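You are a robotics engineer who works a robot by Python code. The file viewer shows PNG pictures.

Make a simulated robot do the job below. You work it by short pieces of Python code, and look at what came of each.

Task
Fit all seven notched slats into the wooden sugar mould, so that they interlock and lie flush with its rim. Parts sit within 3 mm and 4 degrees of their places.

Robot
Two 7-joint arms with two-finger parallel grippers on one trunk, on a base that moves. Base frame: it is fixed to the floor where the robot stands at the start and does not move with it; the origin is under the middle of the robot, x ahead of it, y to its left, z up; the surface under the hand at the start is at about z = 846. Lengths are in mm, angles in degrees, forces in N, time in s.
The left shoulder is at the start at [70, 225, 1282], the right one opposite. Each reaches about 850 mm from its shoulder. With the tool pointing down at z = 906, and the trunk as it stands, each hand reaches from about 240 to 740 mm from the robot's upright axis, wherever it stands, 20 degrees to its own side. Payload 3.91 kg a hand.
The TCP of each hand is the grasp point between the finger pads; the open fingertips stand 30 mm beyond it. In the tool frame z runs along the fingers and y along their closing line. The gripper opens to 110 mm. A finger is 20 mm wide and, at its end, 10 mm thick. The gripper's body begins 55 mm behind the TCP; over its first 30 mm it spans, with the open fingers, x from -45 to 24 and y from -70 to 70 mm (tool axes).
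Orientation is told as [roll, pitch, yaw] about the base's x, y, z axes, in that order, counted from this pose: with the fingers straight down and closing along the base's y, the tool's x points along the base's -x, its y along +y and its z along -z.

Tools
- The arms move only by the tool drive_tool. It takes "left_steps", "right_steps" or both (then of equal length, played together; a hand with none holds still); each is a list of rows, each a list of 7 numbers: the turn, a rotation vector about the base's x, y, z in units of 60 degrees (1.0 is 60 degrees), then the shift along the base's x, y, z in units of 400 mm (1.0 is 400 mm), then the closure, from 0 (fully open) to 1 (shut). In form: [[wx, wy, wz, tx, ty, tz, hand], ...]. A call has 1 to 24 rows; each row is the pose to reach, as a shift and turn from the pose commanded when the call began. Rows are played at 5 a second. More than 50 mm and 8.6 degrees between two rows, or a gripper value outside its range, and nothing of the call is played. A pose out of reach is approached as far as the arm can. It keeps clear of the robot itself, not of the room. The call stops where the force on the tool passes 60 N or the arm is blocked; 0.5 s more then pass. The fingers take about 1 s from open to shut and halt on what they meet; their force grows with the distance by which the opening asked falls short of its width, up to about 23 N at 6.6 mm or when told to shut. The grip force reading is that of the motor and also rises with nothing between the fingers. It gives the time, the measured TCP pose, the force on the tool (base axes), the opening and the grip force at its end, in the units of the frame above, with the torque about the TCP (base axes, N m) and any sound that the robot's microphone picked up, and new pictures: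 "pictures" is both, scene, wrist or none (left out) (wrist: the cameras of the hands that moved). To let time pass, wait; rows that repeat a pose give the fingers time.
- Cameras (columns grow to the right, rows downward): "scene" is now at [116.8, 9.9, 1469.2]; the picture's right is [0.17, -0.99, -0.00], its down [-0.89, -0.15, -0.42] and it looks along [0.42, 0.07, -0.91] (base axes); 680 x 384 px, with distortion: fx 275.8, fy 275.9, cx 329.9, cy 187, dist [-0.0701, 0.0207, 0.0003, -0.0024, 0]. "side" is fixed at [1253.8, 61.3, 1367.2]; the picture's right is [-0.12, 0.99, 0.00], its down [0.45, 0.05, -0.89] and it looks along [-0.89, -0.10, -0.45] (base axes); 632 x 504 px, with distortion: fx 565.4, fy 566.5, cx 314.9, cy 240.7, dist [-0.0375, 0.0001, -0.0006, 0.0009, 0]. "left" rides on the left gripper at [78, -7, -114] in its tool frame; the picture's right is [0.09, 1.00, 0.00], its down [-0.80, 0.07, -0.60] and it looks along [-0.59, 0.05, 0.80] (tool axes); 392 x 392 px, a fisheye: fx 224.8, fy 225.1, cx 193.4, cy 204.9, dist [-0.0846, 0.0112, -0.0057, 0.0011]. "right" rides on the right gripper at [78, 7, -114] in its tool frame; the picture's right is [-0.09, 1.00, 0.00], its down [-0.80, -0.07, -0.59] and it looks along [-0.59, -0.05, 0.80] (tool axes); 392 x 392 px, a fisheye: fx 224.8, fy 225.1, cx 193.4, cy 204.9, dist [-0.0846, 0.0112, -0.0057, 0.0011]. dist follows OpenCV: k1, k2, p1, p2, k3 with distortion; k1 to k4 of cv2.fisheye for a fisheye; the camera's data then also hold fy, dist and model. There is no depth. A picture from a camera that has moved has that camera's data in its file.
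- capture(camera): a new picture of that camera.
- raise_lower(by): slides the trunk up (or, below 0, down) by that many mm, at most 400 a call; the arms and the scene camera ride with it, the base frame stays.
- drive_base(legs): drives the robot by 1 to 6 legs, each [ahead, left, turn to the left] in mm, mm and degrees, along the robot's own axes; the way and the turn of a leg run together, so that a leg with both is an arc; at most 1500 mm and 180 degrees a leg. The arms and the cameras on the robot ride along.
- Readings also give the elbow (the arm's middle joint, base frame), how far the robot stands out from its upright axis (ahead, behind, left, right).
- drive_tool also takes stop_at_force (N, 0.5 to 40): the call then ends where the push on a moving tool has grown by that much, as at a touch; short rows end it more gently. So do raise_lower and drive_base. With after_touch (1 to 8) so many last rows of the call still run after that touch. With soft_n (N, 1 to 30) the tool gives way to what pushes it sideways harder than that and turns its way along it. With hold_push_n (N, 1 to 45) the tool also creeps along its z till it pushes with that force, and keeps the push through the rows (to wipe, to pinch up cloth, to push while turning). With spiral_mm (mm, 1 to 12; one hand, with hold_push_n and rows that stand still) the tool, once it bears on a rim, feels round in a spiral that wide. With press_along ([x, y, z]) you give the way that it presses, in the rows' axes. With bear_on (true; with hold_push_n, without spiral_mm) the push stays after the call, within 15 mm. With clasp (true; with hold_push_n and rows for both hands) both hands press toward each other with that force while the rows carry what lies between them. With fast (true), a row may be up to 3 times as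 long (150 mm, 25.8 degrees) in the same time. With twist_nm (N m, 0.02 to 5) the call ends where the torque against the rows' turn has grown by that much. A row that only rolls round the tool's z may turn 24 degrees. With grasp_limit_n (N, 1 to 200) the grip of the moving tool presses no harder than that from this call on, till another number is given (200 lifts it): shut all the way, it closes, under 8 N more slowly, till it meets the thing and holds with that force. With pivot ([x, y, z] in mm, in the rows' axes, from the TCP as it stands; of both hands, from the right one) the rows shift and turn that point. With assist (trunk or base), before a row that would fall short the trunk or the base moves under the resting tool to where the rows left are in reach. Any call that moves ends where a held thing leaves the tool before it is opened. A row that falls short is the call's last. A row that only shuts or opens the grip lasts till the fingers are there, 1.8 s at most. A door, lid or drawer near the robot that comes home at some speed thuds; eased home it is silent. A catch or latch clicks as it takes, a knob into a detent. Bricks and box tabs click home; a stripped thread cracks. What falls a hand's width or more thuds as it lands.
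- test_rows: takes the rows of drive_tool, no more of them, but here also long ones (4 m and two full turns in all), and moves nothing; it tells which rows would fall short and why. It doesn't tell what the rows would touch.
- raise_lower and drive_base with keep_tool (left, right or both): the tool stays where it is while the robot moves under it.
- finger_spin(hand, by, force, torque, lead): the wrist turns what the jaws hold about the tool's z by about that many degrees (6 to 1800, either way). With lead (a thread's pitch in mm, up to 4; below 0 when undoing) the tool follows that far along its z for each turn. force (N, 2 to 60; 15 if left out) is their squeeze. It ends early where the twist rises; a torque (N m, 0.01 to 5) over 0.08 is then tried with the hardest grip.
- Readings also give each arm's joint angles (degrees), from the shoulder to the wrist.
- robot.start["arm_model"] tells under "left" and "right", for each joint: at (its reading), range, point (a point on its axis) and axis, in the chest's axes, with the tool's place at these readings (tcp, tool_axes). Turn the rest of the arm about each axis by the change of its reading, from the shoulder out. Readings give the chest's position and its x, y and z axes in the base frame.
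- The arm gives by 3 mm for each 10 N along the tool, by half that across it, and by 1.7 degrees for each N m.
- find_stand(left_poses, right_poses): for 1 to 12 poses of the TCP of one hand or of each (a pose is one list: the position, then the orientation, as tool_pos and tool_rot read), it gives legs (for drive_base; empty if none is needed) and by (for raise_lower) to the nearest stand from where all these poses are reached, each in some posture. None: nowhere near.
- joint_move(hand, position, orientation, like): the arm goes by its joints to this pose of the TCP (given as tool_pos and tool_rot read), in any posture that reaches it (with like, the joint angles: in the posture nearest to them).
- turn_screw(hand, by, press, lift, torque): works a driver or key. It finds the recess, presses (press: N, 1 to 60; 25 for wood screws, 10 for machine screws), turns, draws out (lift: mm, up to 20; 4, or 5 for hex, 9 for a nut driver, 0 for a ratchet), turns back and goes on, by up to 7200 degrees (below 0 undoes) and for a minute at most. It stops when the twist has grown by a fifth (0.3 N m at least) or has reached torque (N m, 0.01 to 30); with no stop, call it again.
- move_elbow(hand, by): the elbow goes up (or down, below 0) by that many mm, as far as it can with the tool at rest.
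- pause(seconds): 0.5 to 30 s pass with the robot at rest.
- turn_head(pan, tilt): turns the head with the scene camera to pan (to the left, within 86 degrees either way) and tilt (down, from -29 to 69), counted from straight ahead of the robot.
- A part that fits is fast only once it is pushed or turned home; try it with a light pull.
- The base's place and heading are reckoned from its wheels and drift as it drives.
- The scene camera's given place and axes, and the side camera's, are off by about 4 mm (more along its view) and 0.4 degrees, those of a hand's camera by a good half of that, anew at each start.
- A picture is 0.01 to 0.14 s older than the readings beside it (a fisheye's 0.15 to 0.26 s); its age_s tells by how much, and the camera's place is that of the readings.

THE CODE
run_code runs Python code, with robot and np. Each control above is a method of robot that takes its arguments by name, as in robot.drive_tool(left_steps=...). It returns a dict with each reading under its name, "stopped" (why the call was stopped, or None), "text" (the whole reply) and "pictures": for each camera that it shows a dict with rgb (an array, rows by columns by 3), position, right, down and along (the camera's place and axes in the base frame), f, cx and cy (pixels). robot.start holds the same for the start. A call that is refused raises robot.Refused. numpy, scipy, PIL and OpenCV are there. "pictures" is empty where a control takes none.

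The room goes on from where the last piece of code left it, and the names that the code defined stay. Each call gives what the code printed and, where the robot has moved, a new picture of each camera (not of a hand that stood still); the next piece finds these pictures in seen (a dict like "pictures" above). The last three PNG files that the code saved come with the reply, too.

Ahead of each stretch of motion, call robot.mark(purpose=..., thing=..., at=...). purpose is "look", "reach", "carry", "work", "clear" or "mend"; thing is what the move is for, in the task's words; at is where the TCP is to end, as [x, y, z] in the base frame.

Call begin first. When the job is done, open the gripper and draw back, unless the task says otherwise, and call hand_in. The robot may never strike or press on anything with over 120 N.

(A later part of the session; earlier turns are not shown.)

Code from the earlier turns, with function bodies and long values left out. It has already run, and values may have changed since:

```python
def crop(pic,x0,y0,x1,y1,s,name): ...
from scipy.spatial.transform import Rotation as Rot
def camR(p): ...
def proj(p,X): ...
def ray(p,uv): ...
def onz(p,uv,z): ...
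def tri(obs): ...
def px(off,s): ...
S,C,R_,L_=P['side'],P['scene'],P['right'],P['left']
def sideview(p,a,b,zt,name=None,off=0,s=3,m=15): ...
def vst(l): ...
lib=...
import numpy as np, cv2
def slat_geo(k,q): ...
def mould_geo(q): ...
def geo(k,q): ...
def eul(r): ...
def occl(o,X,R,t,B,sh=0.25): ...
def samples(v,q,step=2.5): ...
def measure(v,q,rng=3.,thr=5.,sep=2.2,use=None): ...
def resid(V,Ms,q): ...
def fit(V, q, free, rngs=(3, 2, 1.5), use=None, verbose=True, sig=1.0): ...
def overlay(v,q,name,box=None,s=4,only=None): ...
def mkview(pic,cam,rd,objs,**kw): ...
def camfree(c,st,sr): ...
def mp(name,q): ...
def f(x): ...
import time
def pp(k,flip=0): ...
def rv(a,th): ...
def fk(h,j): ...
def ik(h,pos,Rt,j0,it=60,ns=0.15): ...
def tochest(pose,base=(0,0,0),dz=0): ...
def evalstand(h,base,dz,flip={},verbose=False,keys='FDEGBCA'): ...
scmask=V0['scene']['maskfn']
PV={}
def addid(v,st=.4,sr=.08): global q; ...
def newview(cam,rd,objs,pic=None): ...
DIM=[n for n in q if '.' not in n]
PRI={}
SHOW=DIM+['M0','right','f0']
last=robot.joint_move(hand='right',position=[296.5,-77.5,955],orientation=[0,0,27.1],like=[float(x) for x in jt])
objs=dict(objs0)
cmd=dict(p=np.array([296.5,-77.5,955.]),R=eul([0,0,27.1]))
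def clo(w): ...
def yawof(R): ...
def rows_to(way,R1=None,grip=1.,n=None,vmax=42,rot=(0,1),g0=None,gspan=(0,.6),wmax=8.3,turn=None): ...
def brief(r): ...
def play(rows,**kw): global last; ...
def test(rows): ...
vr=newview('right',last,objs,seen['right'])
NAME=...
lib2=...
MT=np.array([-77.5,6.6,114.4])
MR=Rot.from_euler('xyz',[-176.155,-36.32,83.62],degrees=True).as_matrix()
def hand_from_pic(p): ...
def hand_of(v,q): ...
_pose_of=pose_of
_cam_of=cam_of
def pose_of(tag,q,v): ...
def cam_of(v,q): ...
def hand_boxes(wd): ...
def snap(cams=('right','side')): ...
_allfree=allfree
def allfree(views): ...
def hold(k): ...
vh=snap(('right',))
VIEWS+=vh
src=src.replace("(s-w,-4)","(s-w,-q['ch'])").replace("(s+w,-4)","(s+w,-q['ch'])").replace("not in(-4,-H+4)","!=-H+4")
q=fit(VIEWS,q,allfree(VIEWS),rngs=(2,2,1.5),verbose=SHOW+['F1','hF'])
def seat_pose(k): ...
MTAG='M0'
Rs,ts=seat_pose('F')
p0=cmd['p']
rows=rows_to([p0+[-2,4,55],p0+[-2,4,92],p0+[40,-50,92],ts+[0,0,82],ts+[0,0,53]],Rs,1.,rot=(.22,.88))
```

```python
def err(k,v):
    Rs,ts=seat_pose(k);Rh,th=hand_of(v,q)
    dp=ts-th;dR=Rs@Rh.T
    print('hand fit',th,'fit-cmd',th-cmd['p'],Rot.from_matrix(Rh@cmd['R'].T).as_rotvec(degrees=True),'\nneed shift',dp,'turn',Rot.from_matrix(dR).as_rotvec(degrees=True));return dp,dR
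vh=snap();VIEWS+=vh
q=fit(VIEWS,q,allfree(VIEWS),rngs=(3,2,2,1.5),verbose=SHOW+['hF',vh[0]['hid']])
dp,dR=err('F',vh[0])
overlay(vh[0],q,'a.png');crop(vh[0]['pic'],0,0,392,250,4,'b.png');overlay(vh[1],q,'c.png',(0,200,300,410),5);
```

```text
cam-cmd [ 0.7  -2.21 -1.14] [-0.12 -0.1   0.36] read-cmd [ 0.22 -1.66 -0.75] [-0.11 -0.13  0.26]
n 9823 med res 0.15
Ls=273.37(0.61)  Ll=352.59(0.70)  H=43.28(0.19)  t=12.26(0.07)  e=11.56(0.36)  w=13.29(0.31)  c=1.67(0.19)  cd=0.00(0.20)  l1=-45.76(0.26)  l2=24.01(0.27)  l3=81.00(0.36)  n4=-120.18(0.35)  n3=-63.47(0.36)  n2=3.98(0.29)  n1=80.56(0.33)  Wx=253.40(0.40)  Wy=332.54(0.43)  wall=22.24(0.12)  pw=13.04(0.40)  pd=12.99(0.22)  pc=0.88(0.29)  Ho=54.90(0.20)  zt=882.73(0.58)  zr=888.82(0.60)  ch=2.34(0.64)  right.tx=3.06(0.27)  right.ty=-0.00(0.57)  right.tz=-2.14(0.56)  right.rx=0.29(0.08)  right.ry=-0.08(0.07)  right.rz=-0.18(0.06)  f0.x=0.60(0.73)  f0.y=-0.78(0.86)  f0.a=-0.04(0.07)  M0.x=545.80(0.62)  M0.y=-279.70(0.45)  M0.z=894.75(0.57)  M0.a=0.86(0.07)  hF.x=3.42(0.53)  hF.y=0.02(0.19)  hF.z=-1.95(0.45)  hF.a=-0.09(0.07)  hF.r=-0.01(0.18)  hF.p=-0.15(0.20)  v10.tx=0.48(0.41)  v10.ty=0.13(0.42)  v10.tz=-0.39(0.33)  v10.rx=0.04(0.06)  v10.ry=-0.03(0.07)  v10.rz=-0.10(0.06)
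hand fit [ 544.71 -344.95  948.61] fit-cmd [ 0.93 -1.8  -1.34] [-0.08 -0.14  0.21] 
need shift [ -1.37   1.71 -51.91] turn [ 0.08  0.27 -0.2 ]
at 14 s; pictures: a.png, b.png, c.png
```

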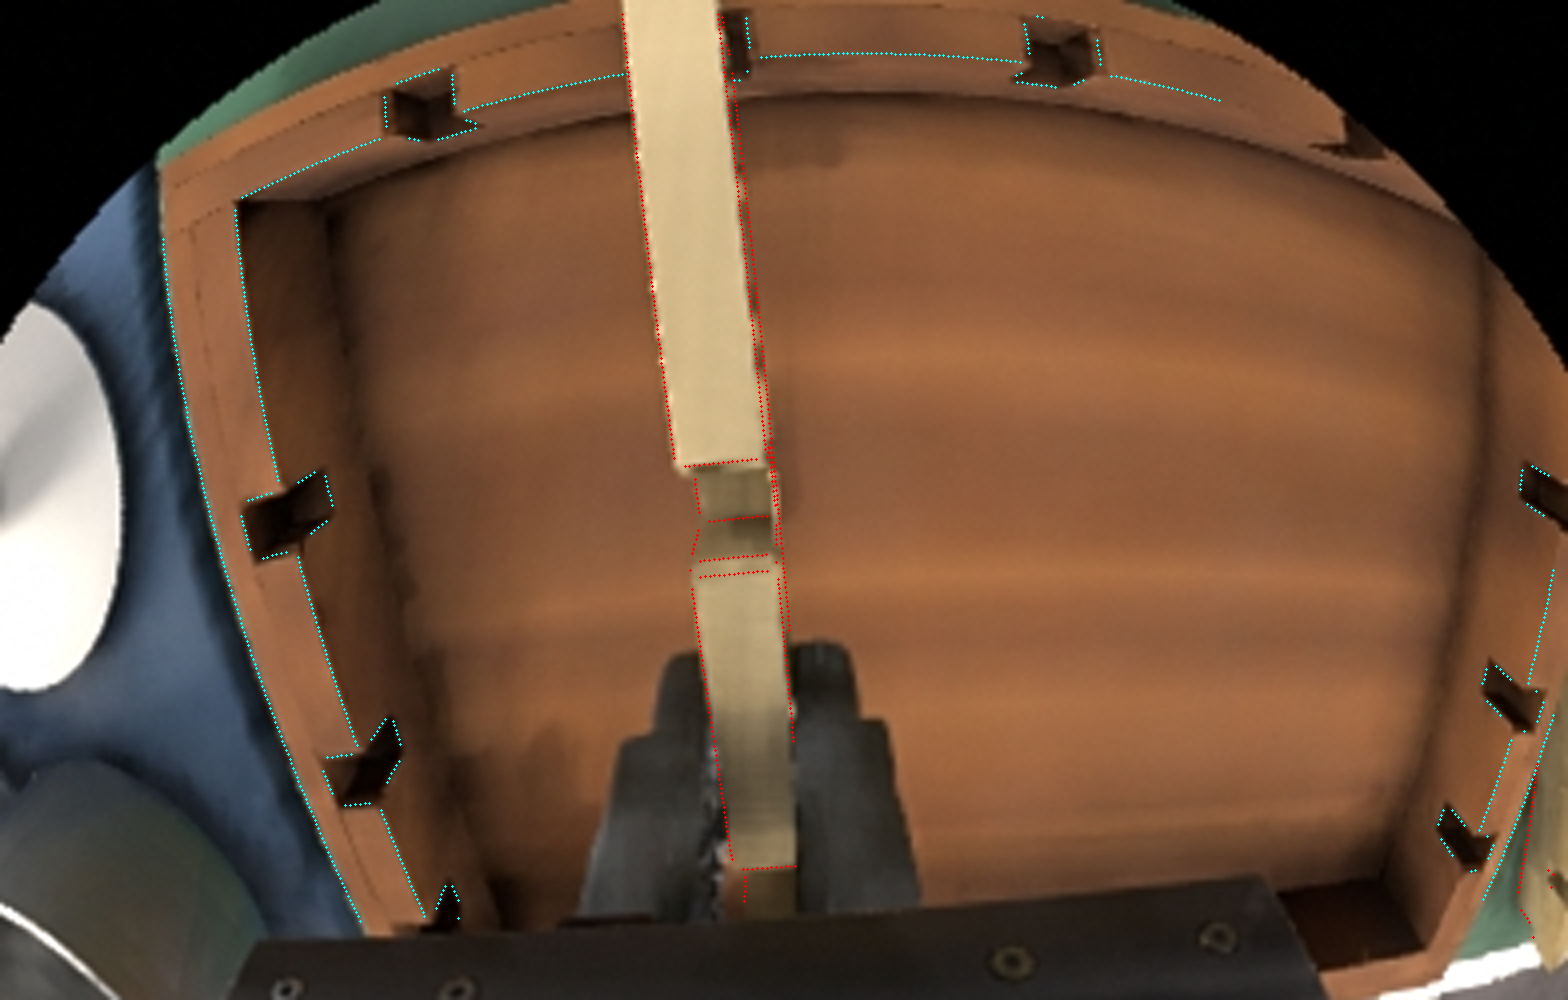

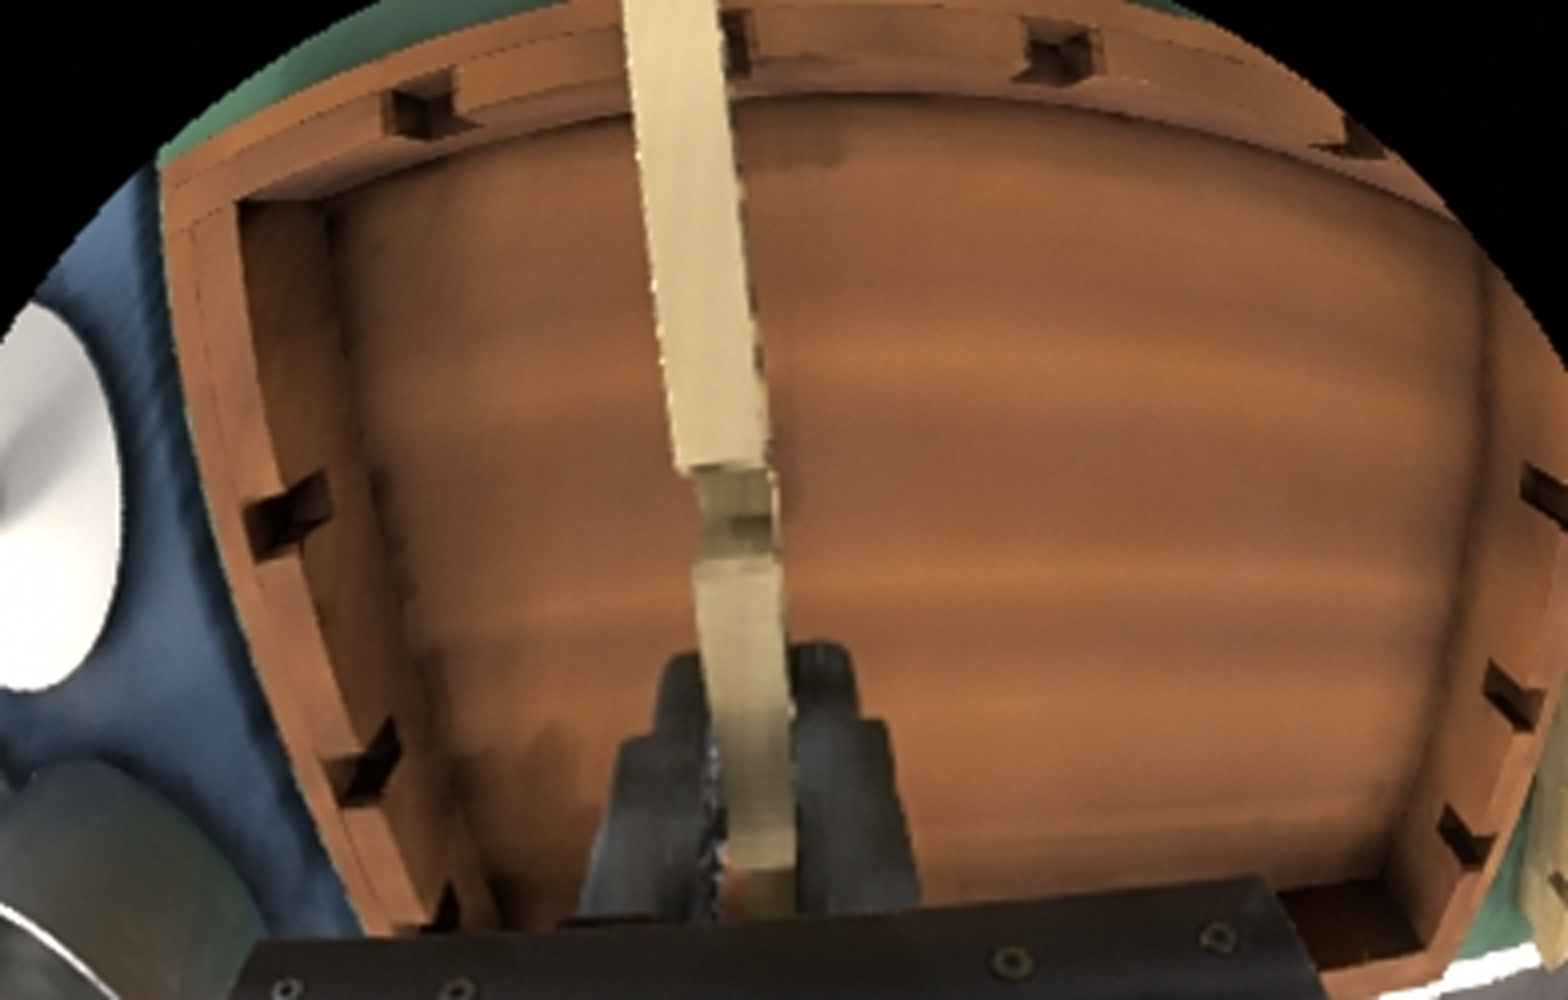

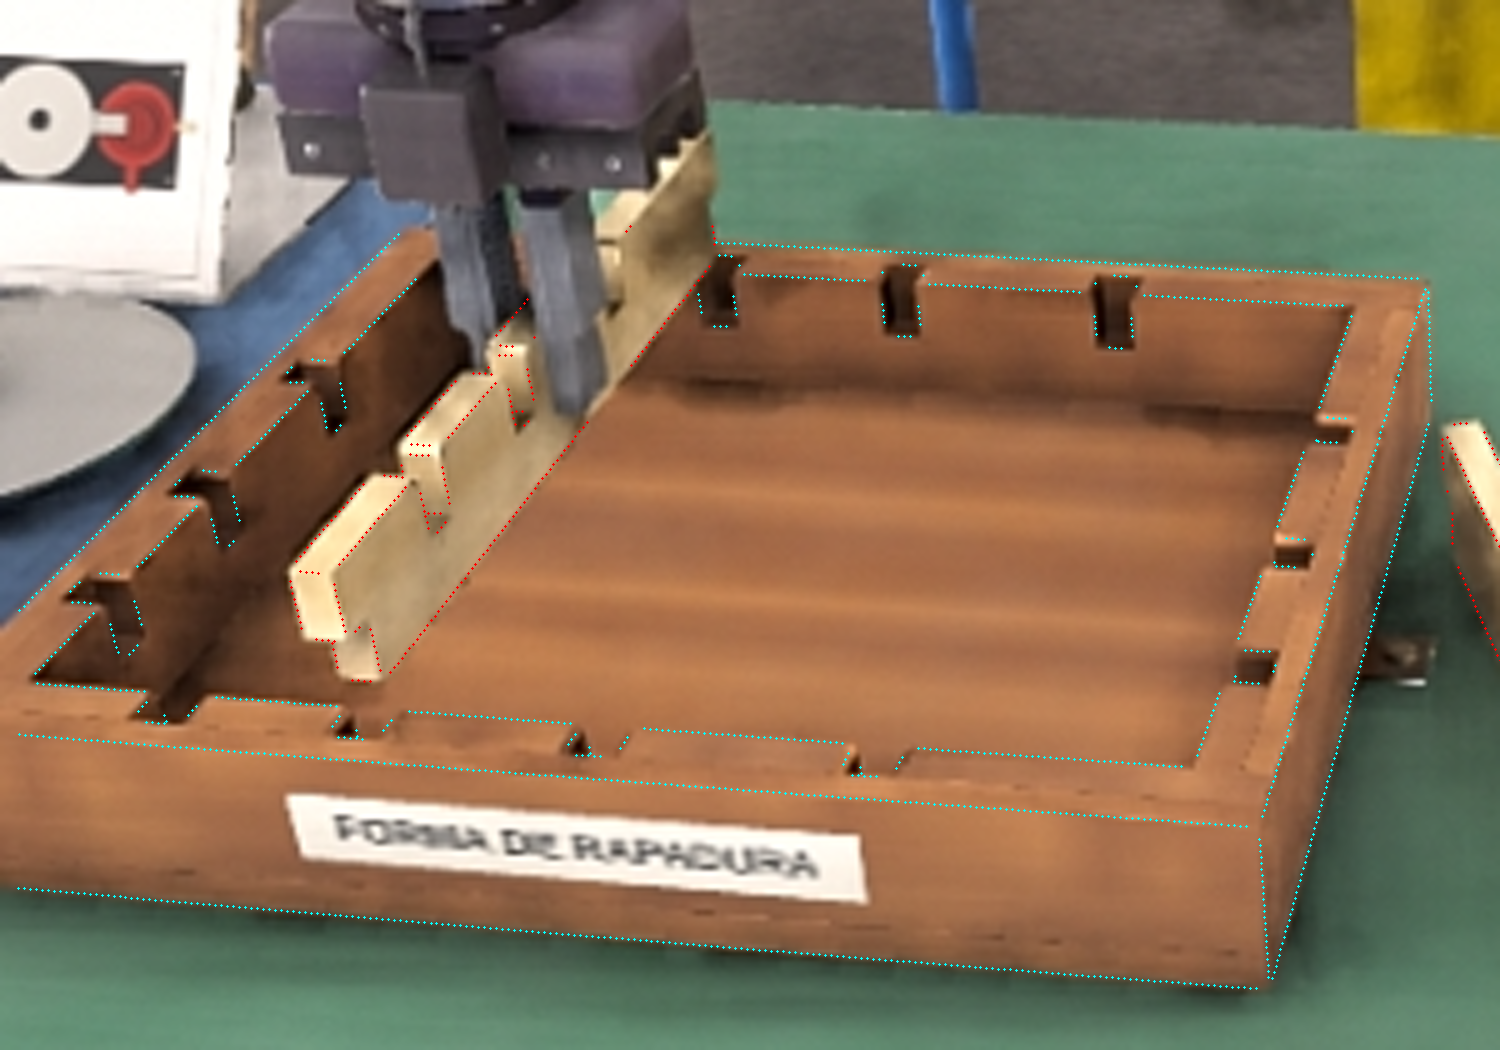

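```python
def lower(dp,dR,dz,gain=1.,force=6,step=5.,ncor=1,**kw):
    n=max(2,int(np.ceil(abs(dz)/step)));i=np.arange(1,n+1);u=np.clip(i/ncor,0,1)*gain
    w=Rot.from_matrix(dR).as_rotvec(degrees=True)
    rows=np.c_[u[:,None]*w/60,u*dp[0]/400,u*dp[1]/400,i/n*dz/400,np.ones(n)]
    return play(rows,stop_at_force=force,**kw)
def quick(k,cams=('right','side'),keep=False,rngs=(3,2,1.5)):
    global q
    vh=snap(cams);h='h'+k
    fr=camfree(vh[0]['hid'],.8,.1)
    q=fit(vh,q,fr,rngs=rngs,verbose=False)
    qq=fit(vh,q,{**fr,h+'.x':(None,2),h+'.z':(None,2),h+'.p':(None,2),h+'.a':(None,.5),h+'.y':(None,.5)},rngs=(2,1.5),verbose=False)
    print('in-hand change',{a:round(qq[h+'.'+a]-q[h+'.'+a],2) for a in 'xyzpa'})
    if keep: VIEWS.extend(vh)
    return (vh,)+err(k,vh[0])
lower(dp,dR,dp[2]+27,gain=.7)
vh,dp,dR=quick('F')
```

```text
t 16.2 pos [543.3, -342.1, 924.4] rot [0.3, 0.2, 0.7] F [0.8, 0.5, -1.6] T [-0.01, -0.04, 0.0] w 11.6 gf 23.2 j [60.7, 80.7, -79.3, 65.8, -71.3, 3.5, 96.9] chest 1312.2 stopped None {"right joints allow a turn about the tool's z of": [70.0, -270.0]}
cam-cmd [-0.31  0.38 -1.7 ] [0.25 0.03 0.08] read-cmd [ 0.48 -0.15 -0.64] [ 0.23 -0.01 -0.1 ]
in-hand change {'x': np.float64(0.05), 'y': np.float64(0.04), 'z': np.float64(-0.17), 'p': np.float64(-0.0), 'a': np.float64(0.0)}
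hand fit [ 542.45 -341.36  924.77] fit-cmd [-0.37  0.59 -0.27] [ 0.19  0.02 -0.02] 
need shift [  0.9   -1.88 -28.06] turn [-0.24 -0.08  0.17]
at 16 s; pictures: scene, right, side
```

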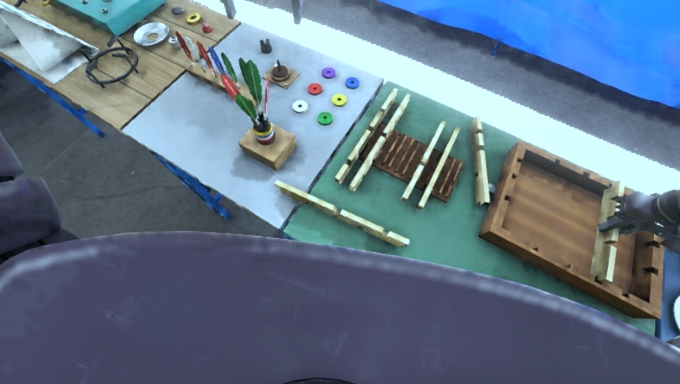

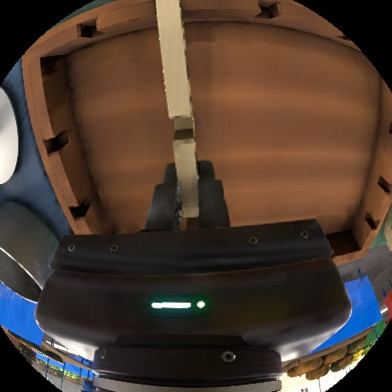

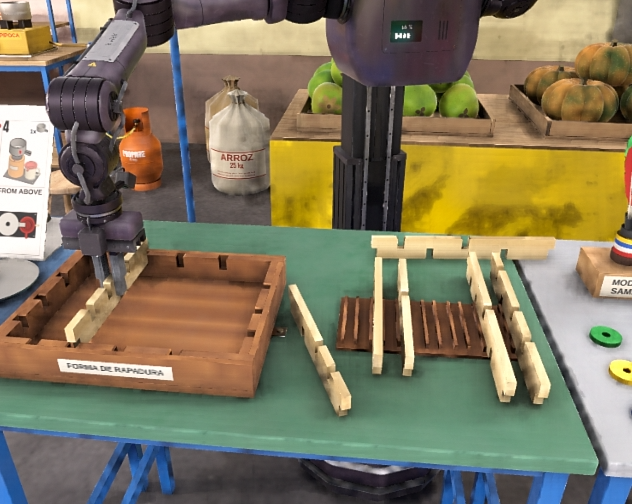

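```python
lower(dp,dR,dp[2]-2.5,gain=.7,force=8,step=4)
vh,dp,dR=quick('F')
overlay(vh[0],q,'a.png');crop(vh[1]['pic'],0,200,300,410,4,'b.png');
```

```text
t 18.2 pos [543.9, -342.3, 897.2] rot [-0.1, 0.0, 0.8] F [0.9, -1.3, 2.2] T [-0.03, 0.14, 0.09] w 11.6 gf 23.0 j [57.7, 78.2, -80.3, 62.7, -67.3, 4.2, 96.5] chest 1312.3 stopped None {"right joints allow a turn about the tool's z of": [80.0, -270.0]}
cam-cmd [-0.27  1.26  2.6 ] [0.12 0.01 0.03] read-cmd [0.45 0.96 2.72] [ 0.   -0.16 -0.12]
in-hand change {'x': np.float64(0.07), 'y': np.float64(-0.05), 'z': np.float64(-0.2), 'p': np.float64(0.24), 'a': np.float64(-0.03)}
hand fit [ 543.03 -342.42  897.03] fit-cmd [-0.42  0.84  2.55] [ 0.01 -0.06 -0.07] 
need shift [ 0.31 -0.82 -0.32] turn [0.1  0.05 0.1 ]
at 18 s; pictures: scene, right, side, a.png, b.png
```

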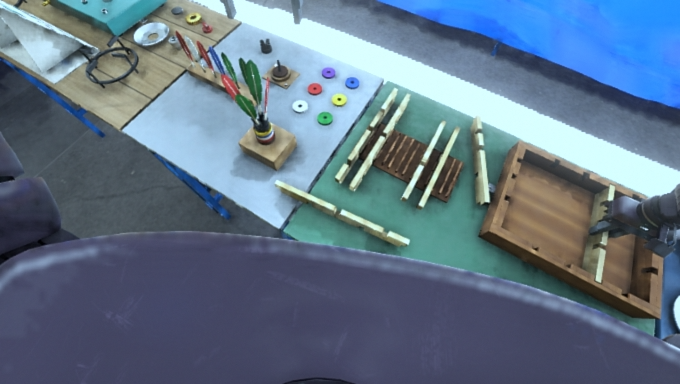

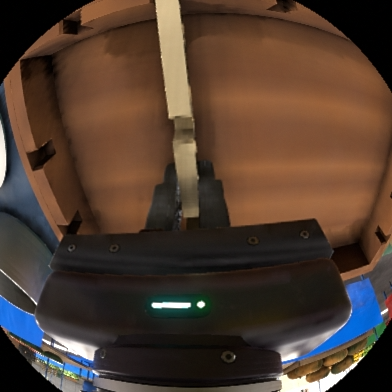

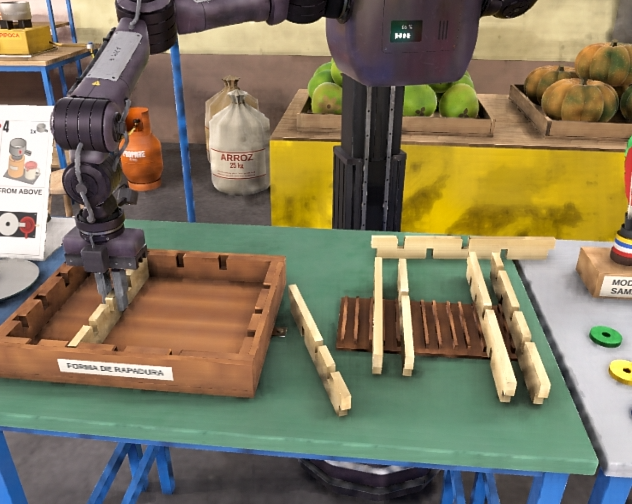

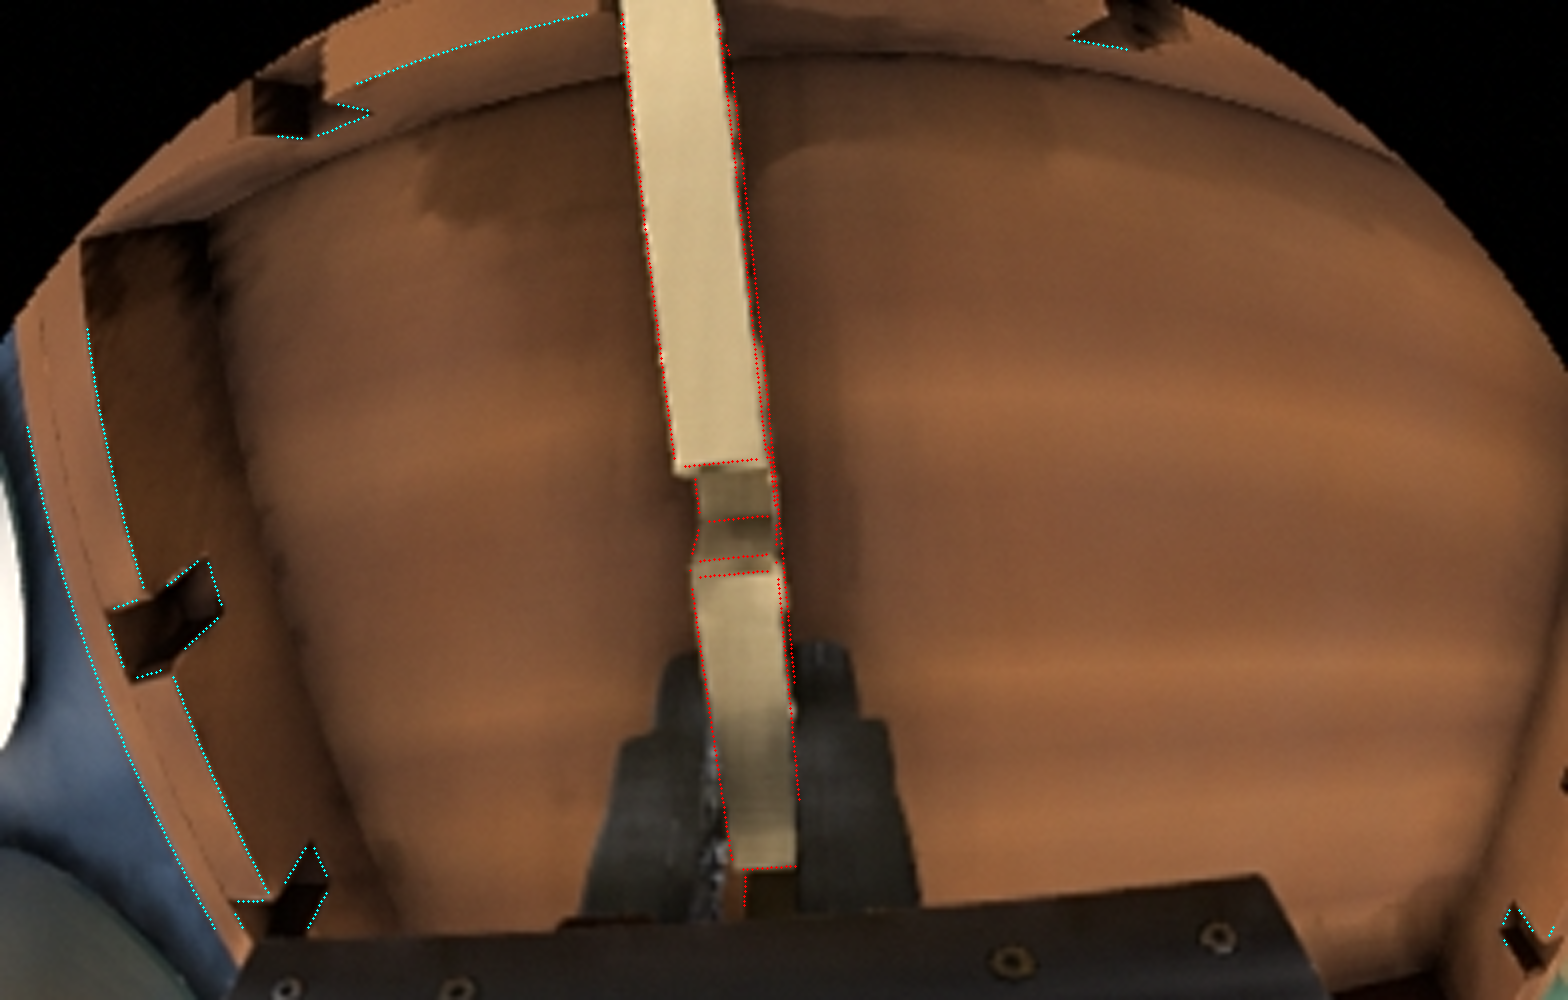

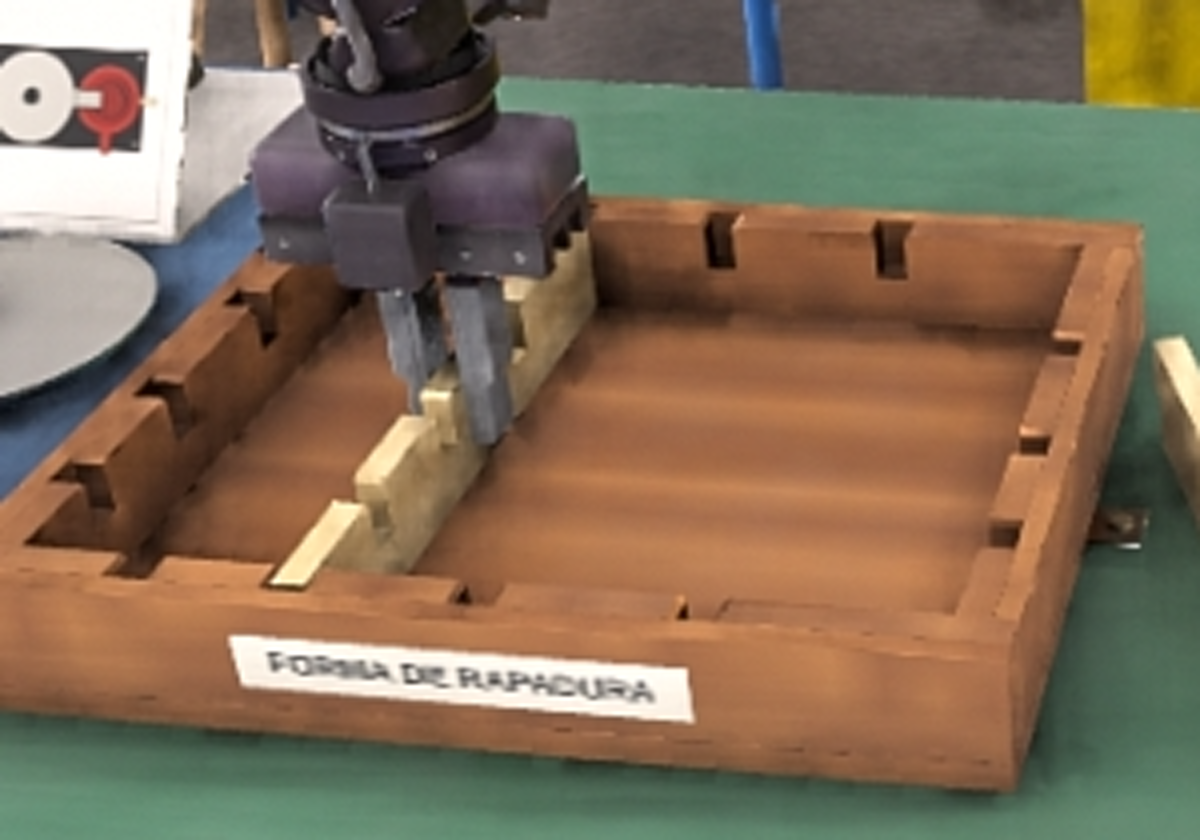

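```python
GX={'D':-16,'C':-16,'G':-16,'E':-5,'B':-5,'A':-5};WO=28
def grasp_pose(k):
    R,t=pose_of(objs[k],q,None);return R,t+R@[GX[k],0,3]
def release(k):
    robot.mark(purpose='clear',thing=NAME[k],at=(cmd['p']+[0,0,50]).tolist())
    play([[0,0,0,0,0,0,clo(WO)]]);objs[k]='@'+k+MTAG
    for a in 'xyza': q['s'+k+'.'+a]=0.
def reach_rows(k,hov=52,zc=965):
    Rg,g=grasp_pose(k);p0=cmd['p'];d=g-p0;d[2]=0;d/=np.linalg.norm(d)
    a=np.r_[p0[:2],zc];b=np.r_[g[:2],zc]
    return rows_to([p0+[0,0,32],a,a+d*70,b-d*70,b,g+[0,0,hov]],Rg,clo(WO),rot=(45/(np.linalg.norm(a-b)+70),.97),vmax=48),g
rows,g=reach_rows('D');print((rows[:,3:6]*400+cmd['p']).round())
ext=rows[-1].copy();ext[5]-=52/400
if test(np.vstack([rows,ext])):
    release('F')
    robot.mark(purpose='reach',thing=NAME['D'],at=g.tolist());play(rows)
```

```text
[[ 543. -343.  907.]
 [ 543. -343.  939.]
 [ 541. -314.  965.]
 [ 537. -268.  965.]
 [ 532. -221.  965.]
 [ 528. -174.  965.]
 [ 524. -127.  965.]
 [ 519.  -80.  965.]
 [ 515.  -33.  965.]
 [ 511.   14.  965.]
 [ 506.   61.  965.]
 [ 502.  108.  965.]
 [ 498.  155.  965.]
 [ 493.  202.  965.]
 [ 489.  246.  965.]
 [ 487.  277.  955.]
 [ 486.  280.  944.]]
18 rows: every row is in reach
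t 19.4 pos [543.9, -343.1, 896.6] rot [0.0, 0.1, 0.8] F [0.4, 0.5, -0.6] T [0.0, 0.0, 0.0] w 27.7 gf 0.1 j [57.7, 78.1, -80.3, 62.6, -67.4, 4.2, 96.4] chest 1312.2 stopped None {'left_mean force': [-0.13, 0.25, 0.04], 'right_mean force': [-0.24, 0.26, 0.32], "right joints allow a turn about the tool's z of": [80.0, -270.0]}
t 24.1 pos [485.8, 279.4, 946.5] rot [-0.1, 0.1, 0.8] F [0.5, 0.4, 0.3] T [0.01, -0.02, -0.01] w 27.7 gf 0.0 j [85.9, 1.7, -105.7, 51.9, -74.8, 6.2, 163.4] chest 1313.4 stopped None {"right joints allow a turn about the tool's z of": [20.0, -360.0]}
at 24 s; pictures: scene, right, side
```

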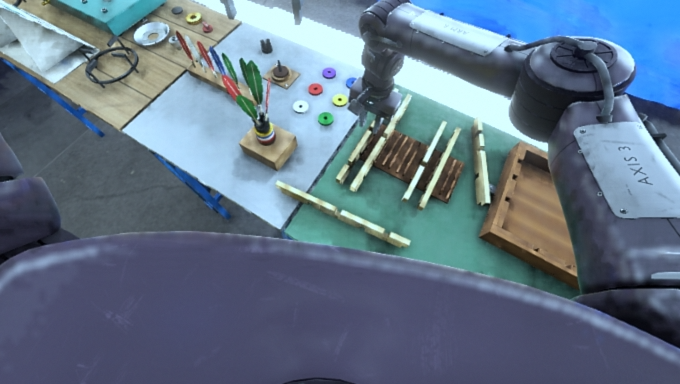

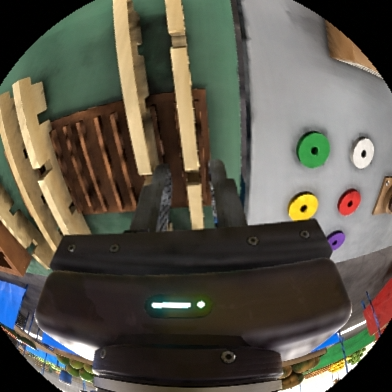

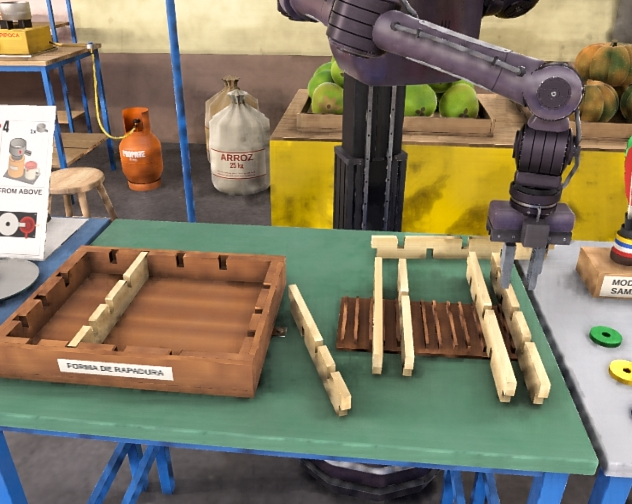

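```python
vh=snap();vh[1]['skip']='G';VIEWS+=vh
t0=time.time()
q=fit(vh,q,camfree(vh[0]['hid'],2,.3),rngs=(4,3,2))
q=fit(VIEWS,q,allfree(VIEWS),rngs=(2,1.5),verbose=SHOW+['sF','D0','C0',vh[0]['hid']]);print(time.time()-t0)
print(hand_of(vh[0],q)[1]-cmd['p'])
overlay(vh[0],q,'a.png');
```

```text
cam-cmd [-0.87  0.27  2.91] [-0.08  0.13 -0.07] read-cmd [-0.5  -0.64  2.68] [-0.1   0.1  -0.13]
n 2003 med res 0.16
v13.tx=-0.14(0.38)  v13.ty=0.36(0.11)  v13.tz=0.41(0.42)  v13.rx=0.05(0.11)  v13.ry=-0.11(0.13)  v13.rz=0.12(0.06)
n 11828 med res 0.15
Ls=273.21(0.53)  Ll=352.38(0.63)  H=43.25(0.16)  t=12.22(0.05)  e=11.51(0.31)  w=13.23(0.27)  c=1.66(0.17)  cd=0.01(0.19)  l1=-45.74(0.23)  l2=24.00(0.23)  l3=80.96(0.30)  n4=-120.08(0.30)  n3=-63.27(0.31)  n2=3.94(0.25)  n1=80.49(0.30)  Wx=253.30(0.34)  Wy=332.41(0.36)  wall=22.21(0.11)  pw=13.01(0.37)  pd=12.98(0.21)  pc=0.85(0.27)  Ho=54.88(0.17)  zt=882.71(0.56)  zr=888.81(0.56)  ch=2.34(0.60)  right.tx=3.06(0.26)  right.ty=-0.09(0.55)  right.tz=-2.15(0.55)  right.rx=0.30(0.07)  right.ry=-0.09(0.06)  right.rz=-0.17(0.06)  f0.x=0.59(0.72)  f0.y=-0.76(0.86)  f0.a=-0.05(0.07)  M0.x=545.66(0.58)  M0.y=-279.70(0.43)  M0.z=894.74(0.56)  M0.a=0.86(0.06)  C0.x=502.86(0.68)  C0.y=238.24(0.42)  C0.a=0.91(0.07)  D0.x=502.16(0.66)  D0.y=280.13(0.44)  D0.a=0.91(0.07)  sF.x=-0.10(0.54)  sF.y=0.24(0.41)  sF.z=-0.13(0.49)  sF.a=0.01(0.12)  v13.tx=0.06(0.40)  v13.ty=0.11(0.39)  v13.tz=0.15(0.36)  v13.rx=0.00(0.07)  v13.ry=-0.01(0.07)  v13.rz=0.04(0.06)
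3.0636677742004395
[-0.62 -0.07  2.94]
at 24 s; pictures: a.png
```

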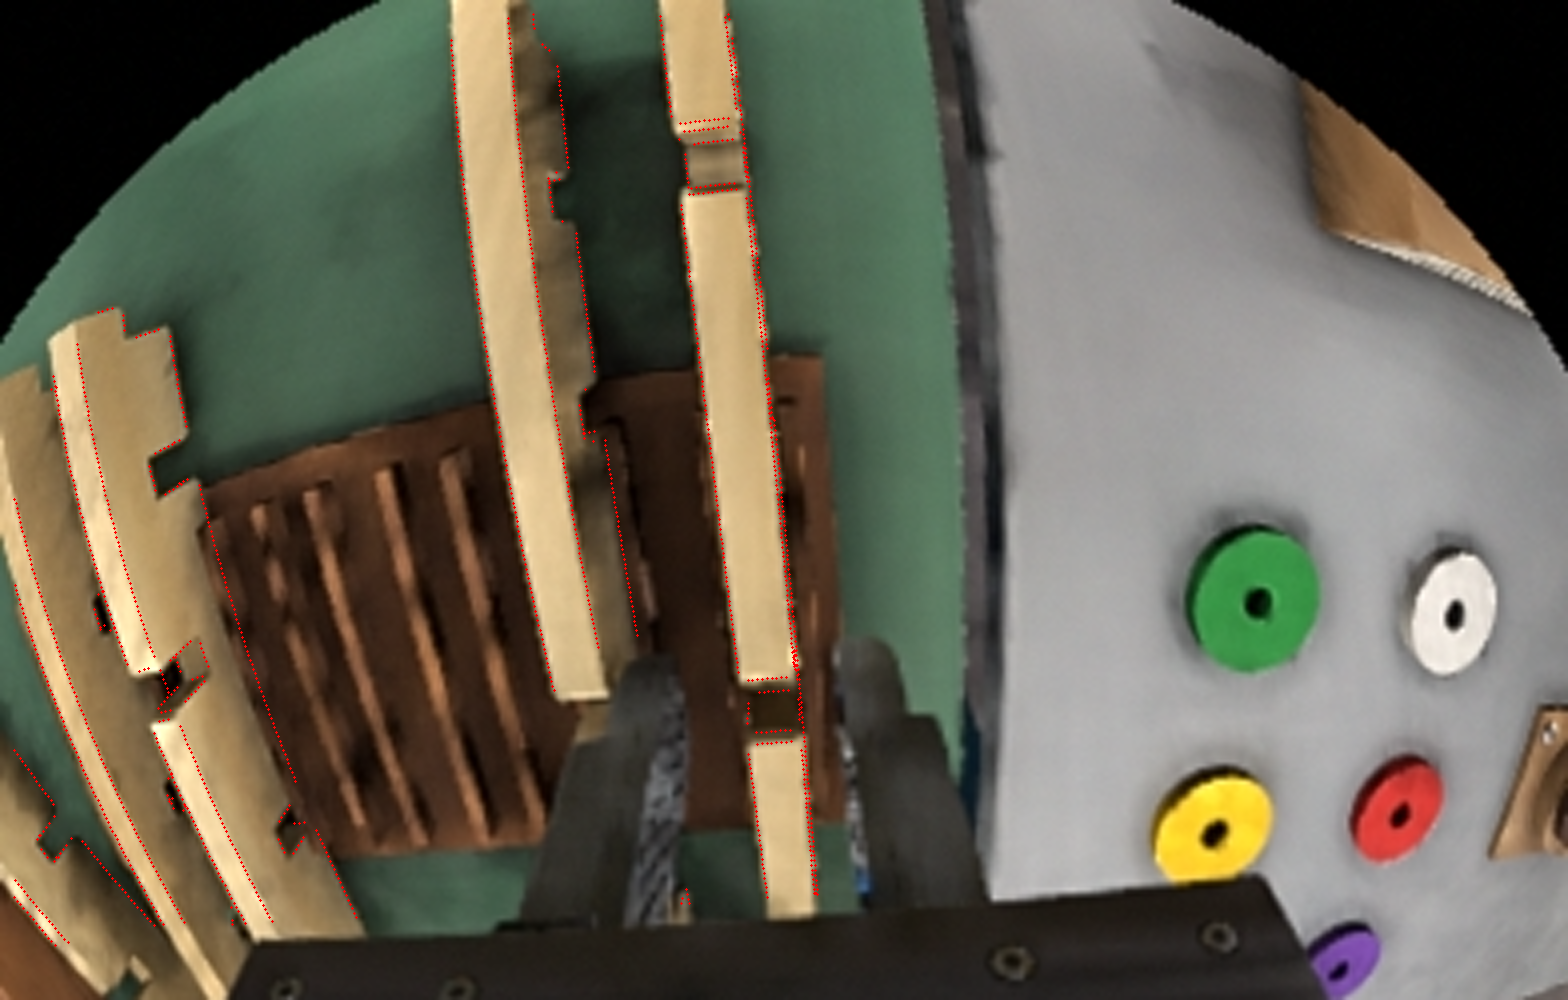

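```python
cmd['p'][2]+=2.6
def grab(k):
    global q
    Rg,g=grasp_pose(k)
    robot.mark(purpose='reach',thing=NAME[k],at=g.tolist())
    rows=rows_to([np.r_[g[:2],cmd['p'][2]-15],g],Rg,clo(WO),n=4,rot=(0,.5))
    e=rows[-1].copy();e[6]=1
    play(np.vstack([rows,e]));hold(k)
    vh=snap(('right',));VIEWS.extend(vh)
    q=fit(VIEWS,q,allfree(VIEWS),rngs=(3,2,1.5),verbose=['h'+k]);print(hand_of(vh[0],q)[1]-cmd['p'])
    overlay(vh[0],q,'a.png',s=3)
grab('D')
```

```text
t 25.9 pos [484.5, 279.4, 892.0] rot [-0.1, 0.1, 0.9] F [-0.6, 1.5, -1.0] T [0.04, -0.03, -0.01] w 11.9 gf 22.8 j [79.8, -1.4, -108.1, 44.5, -70.1, 5.1, 160.1] chest 1313.4 stopped None {"right joints allow a turn about the tool's z of": [30.0, -360.0]}
cam-cmd [-1.21  0.31 -0.83] [-0.12  0.17 -0.01] read-cmd [-1.66 -0.47  0.19] [-0.1   0.1  -0.01]
n 12300 med res 0.15
hD.x=16.78(0.46)  hD.y=0.00(0.16)  hD.z=-3.00(0.42)  hD.a=-0.04(0.08)  hD.r=0.02(0.19)  hD.p=-0.04(0.28)
[-1.46 -0.52 -0.09]
at 26 s; pictures: scene, right, side, a.png
```

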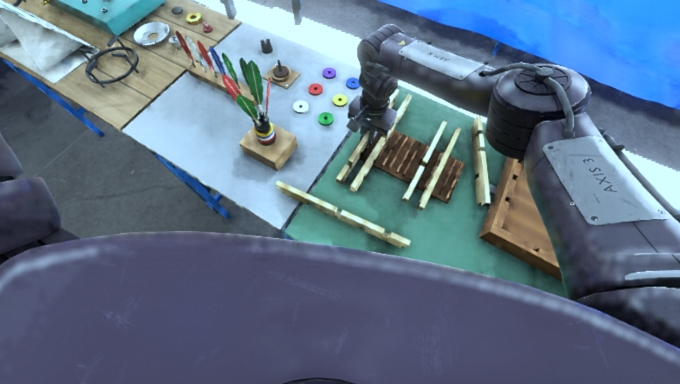

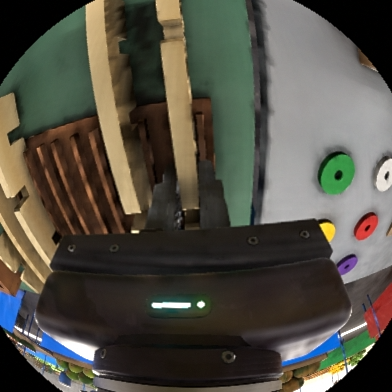

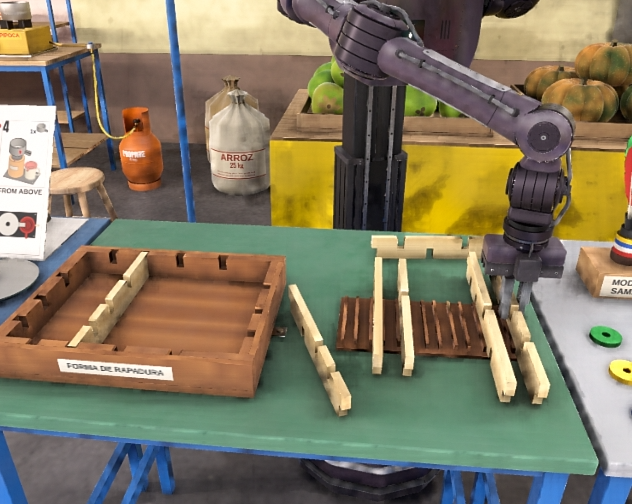

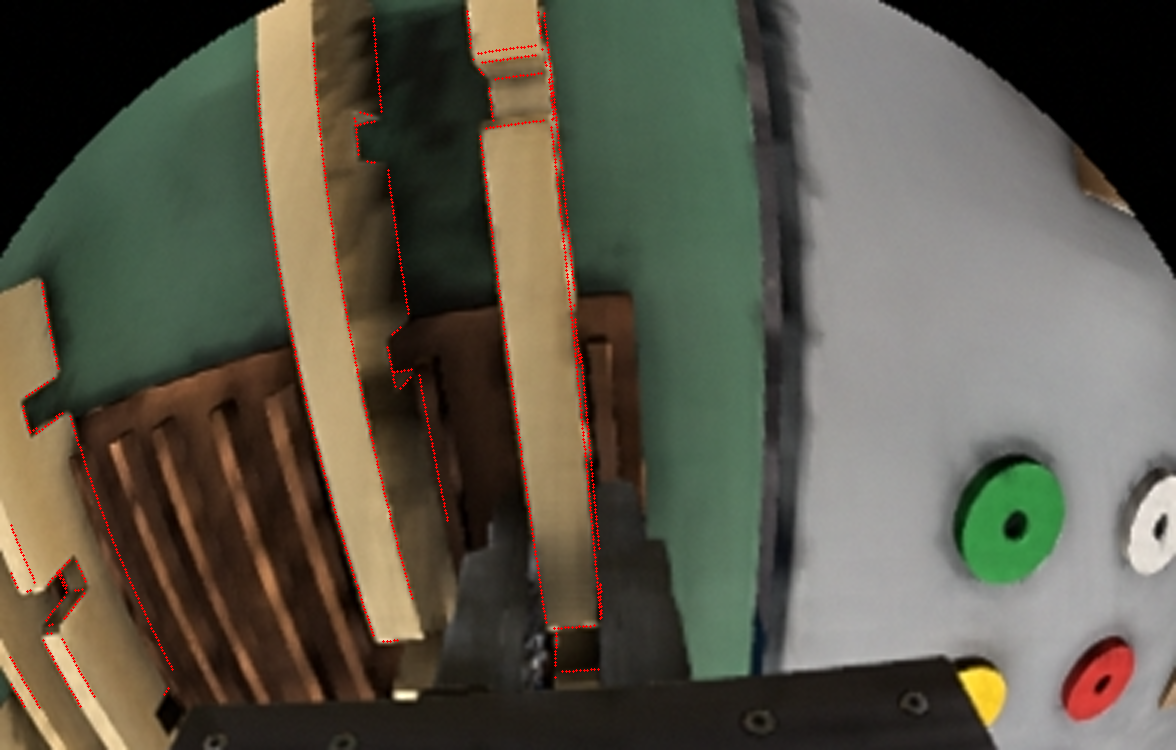

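```python
def carry(k,zc=972,hov=53,rot=None):
    global q
    Rs,ts=seat_pose(k);p0=cmd['p'].copy();d=ts-p0;d[2]=0;D=np.linalg.norm(d);d/=D
    a=np.r_[p0[:2],zc];b=np.r_[ts[:2],zc];Lt=D+zc-p0[2]+5
    rows=rows_to([np.r_[p0[:2],zc-45],a,a+d*min(70,D/3),b-d*min(70,D/3),b,ts+[0,0,hov]],Rs,1.,rot=rot or ((zc-p0[2]-10)/Lt,.96))
    ext=rows[-1].copy();ext[5]-=hov/400
    if not test(np.vstack([rows,ext])): return None
    robot.mark(purpose='carry',thing=NAME[k],at=ts.tolist());play(rows)
    return check(k)
def check(k):
    global q
    vh=snap();h='h'+k
    q=fit(vh,q,camfree(vh[0]['hid'],1.5,.2),rngs=(4,3,2),verbose=False)
    qq=fit(vh,q,{**camfree(vh[0]['hid'],1.5,.2),h+'.x':(None,2),h+'.z':(None,2),h+'.p':(None,2),h+'.a':(None,.5),h+'.y':(None,.5)},rngs=(3,2,1.5),verbose=[vh[0]['hid']])
    print('in-hand change',{a:round(float(qq[h+'.'+a]-q[h+'.'+a]),2) for a in 'xyzpa'})
    VIEWS.extend(vh);q=fit(VIEWS,q,allfree(VIEWS),rngs=(2,1.5),verbose=['M0','right',h,'sF','sD','sE','sG','sB','sC',vh[0]['hid']])
    overlay(vh[0],q,'a.png',s=3);overlay(vh[1],q,'b.png',(0,200,320,410),4)
    return (vh,)+err(k,vh[0])
vh,dp,dR=carry('D')
```

```text
19 rows: every row is in reach
t 30.6 pos [499.6, -296.8, 949.0] rot [0.1, 0.2, 90.8] F [0.4, 0.0, -1.6] T [-0.05, 0.01, 0.0] w 11.9 gf 23.7 j [100.8, 89.1, -119.7, 87.3, -71.0, 0.9, 20.0] chest 1314.3 stopped None {"right joints allow a turn about the tool's z of": [150.0, -190.0]}
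cam-cmd [ 0.51  1.18 -2.74] [-0.21  0.17 -0.04] read-cmd [-0.2   0.38 -1.69] [-0.16  0.11 -0.11]
n 2155 med res 0.18
v15.tx=-0.96(0.28)  v15.ty=-2.32(0.14)  v15.tz=-0.50(0.22)  v15.rx=0.17(0.11)  v15.ry=-0.14(0.12)  v15.rz=-0.11(0.05)
in-hand change {'x': 0.15, 'y': 0.02, 'z': -0.04, 'p': 0.02, 'a': -0.14}
n 14508 med res 0.16
right.tx=3.00(0.20)  right.ty=-0.73(0.39)  right.tz=-2.67(0.40)  right.rx=0.33(0.06)  right.ry=-0.13(0.05)  right.rz=-0.13(0.05)  M0.x=545.33(0.36)  M0.y=-279.28(0.34)  M0.z=894.76(0.43)  M0.a=0.90(0.05)  sF.x=0.32(0.26)  sF.y=0.81(0.26)  sF.z=0.89(0.24)  sF.a=0.05(0.07)  hD.x=16.71(0.36)  hD.y=0.07(0.15)  hD.z=-3.04(0.37)  hD.a=-0.07(0.07)  hD.r=-0.00(0.18)  hD.p=-0.07(0.11)  v15.tx=-0.41(0.37)  v15.ty=-0.60(0.37)  v15.tz=-0.09(0.28)  v15.rx=0.02(0.07)  v15.ry=-0.00(0.07)  v15.rz=-0.03(0.06)
hand fit [ 499.54 -297.    948.38] fit-cmd [-0.26  0.18 -2.31] [-0.17  0.14 -0.11] 
need shift [  0.31   0.29 -50.56] turn [ 0.13 -0.12  0.16]
at 31 s; pictures: scene, right, side, a.png, b.png
```

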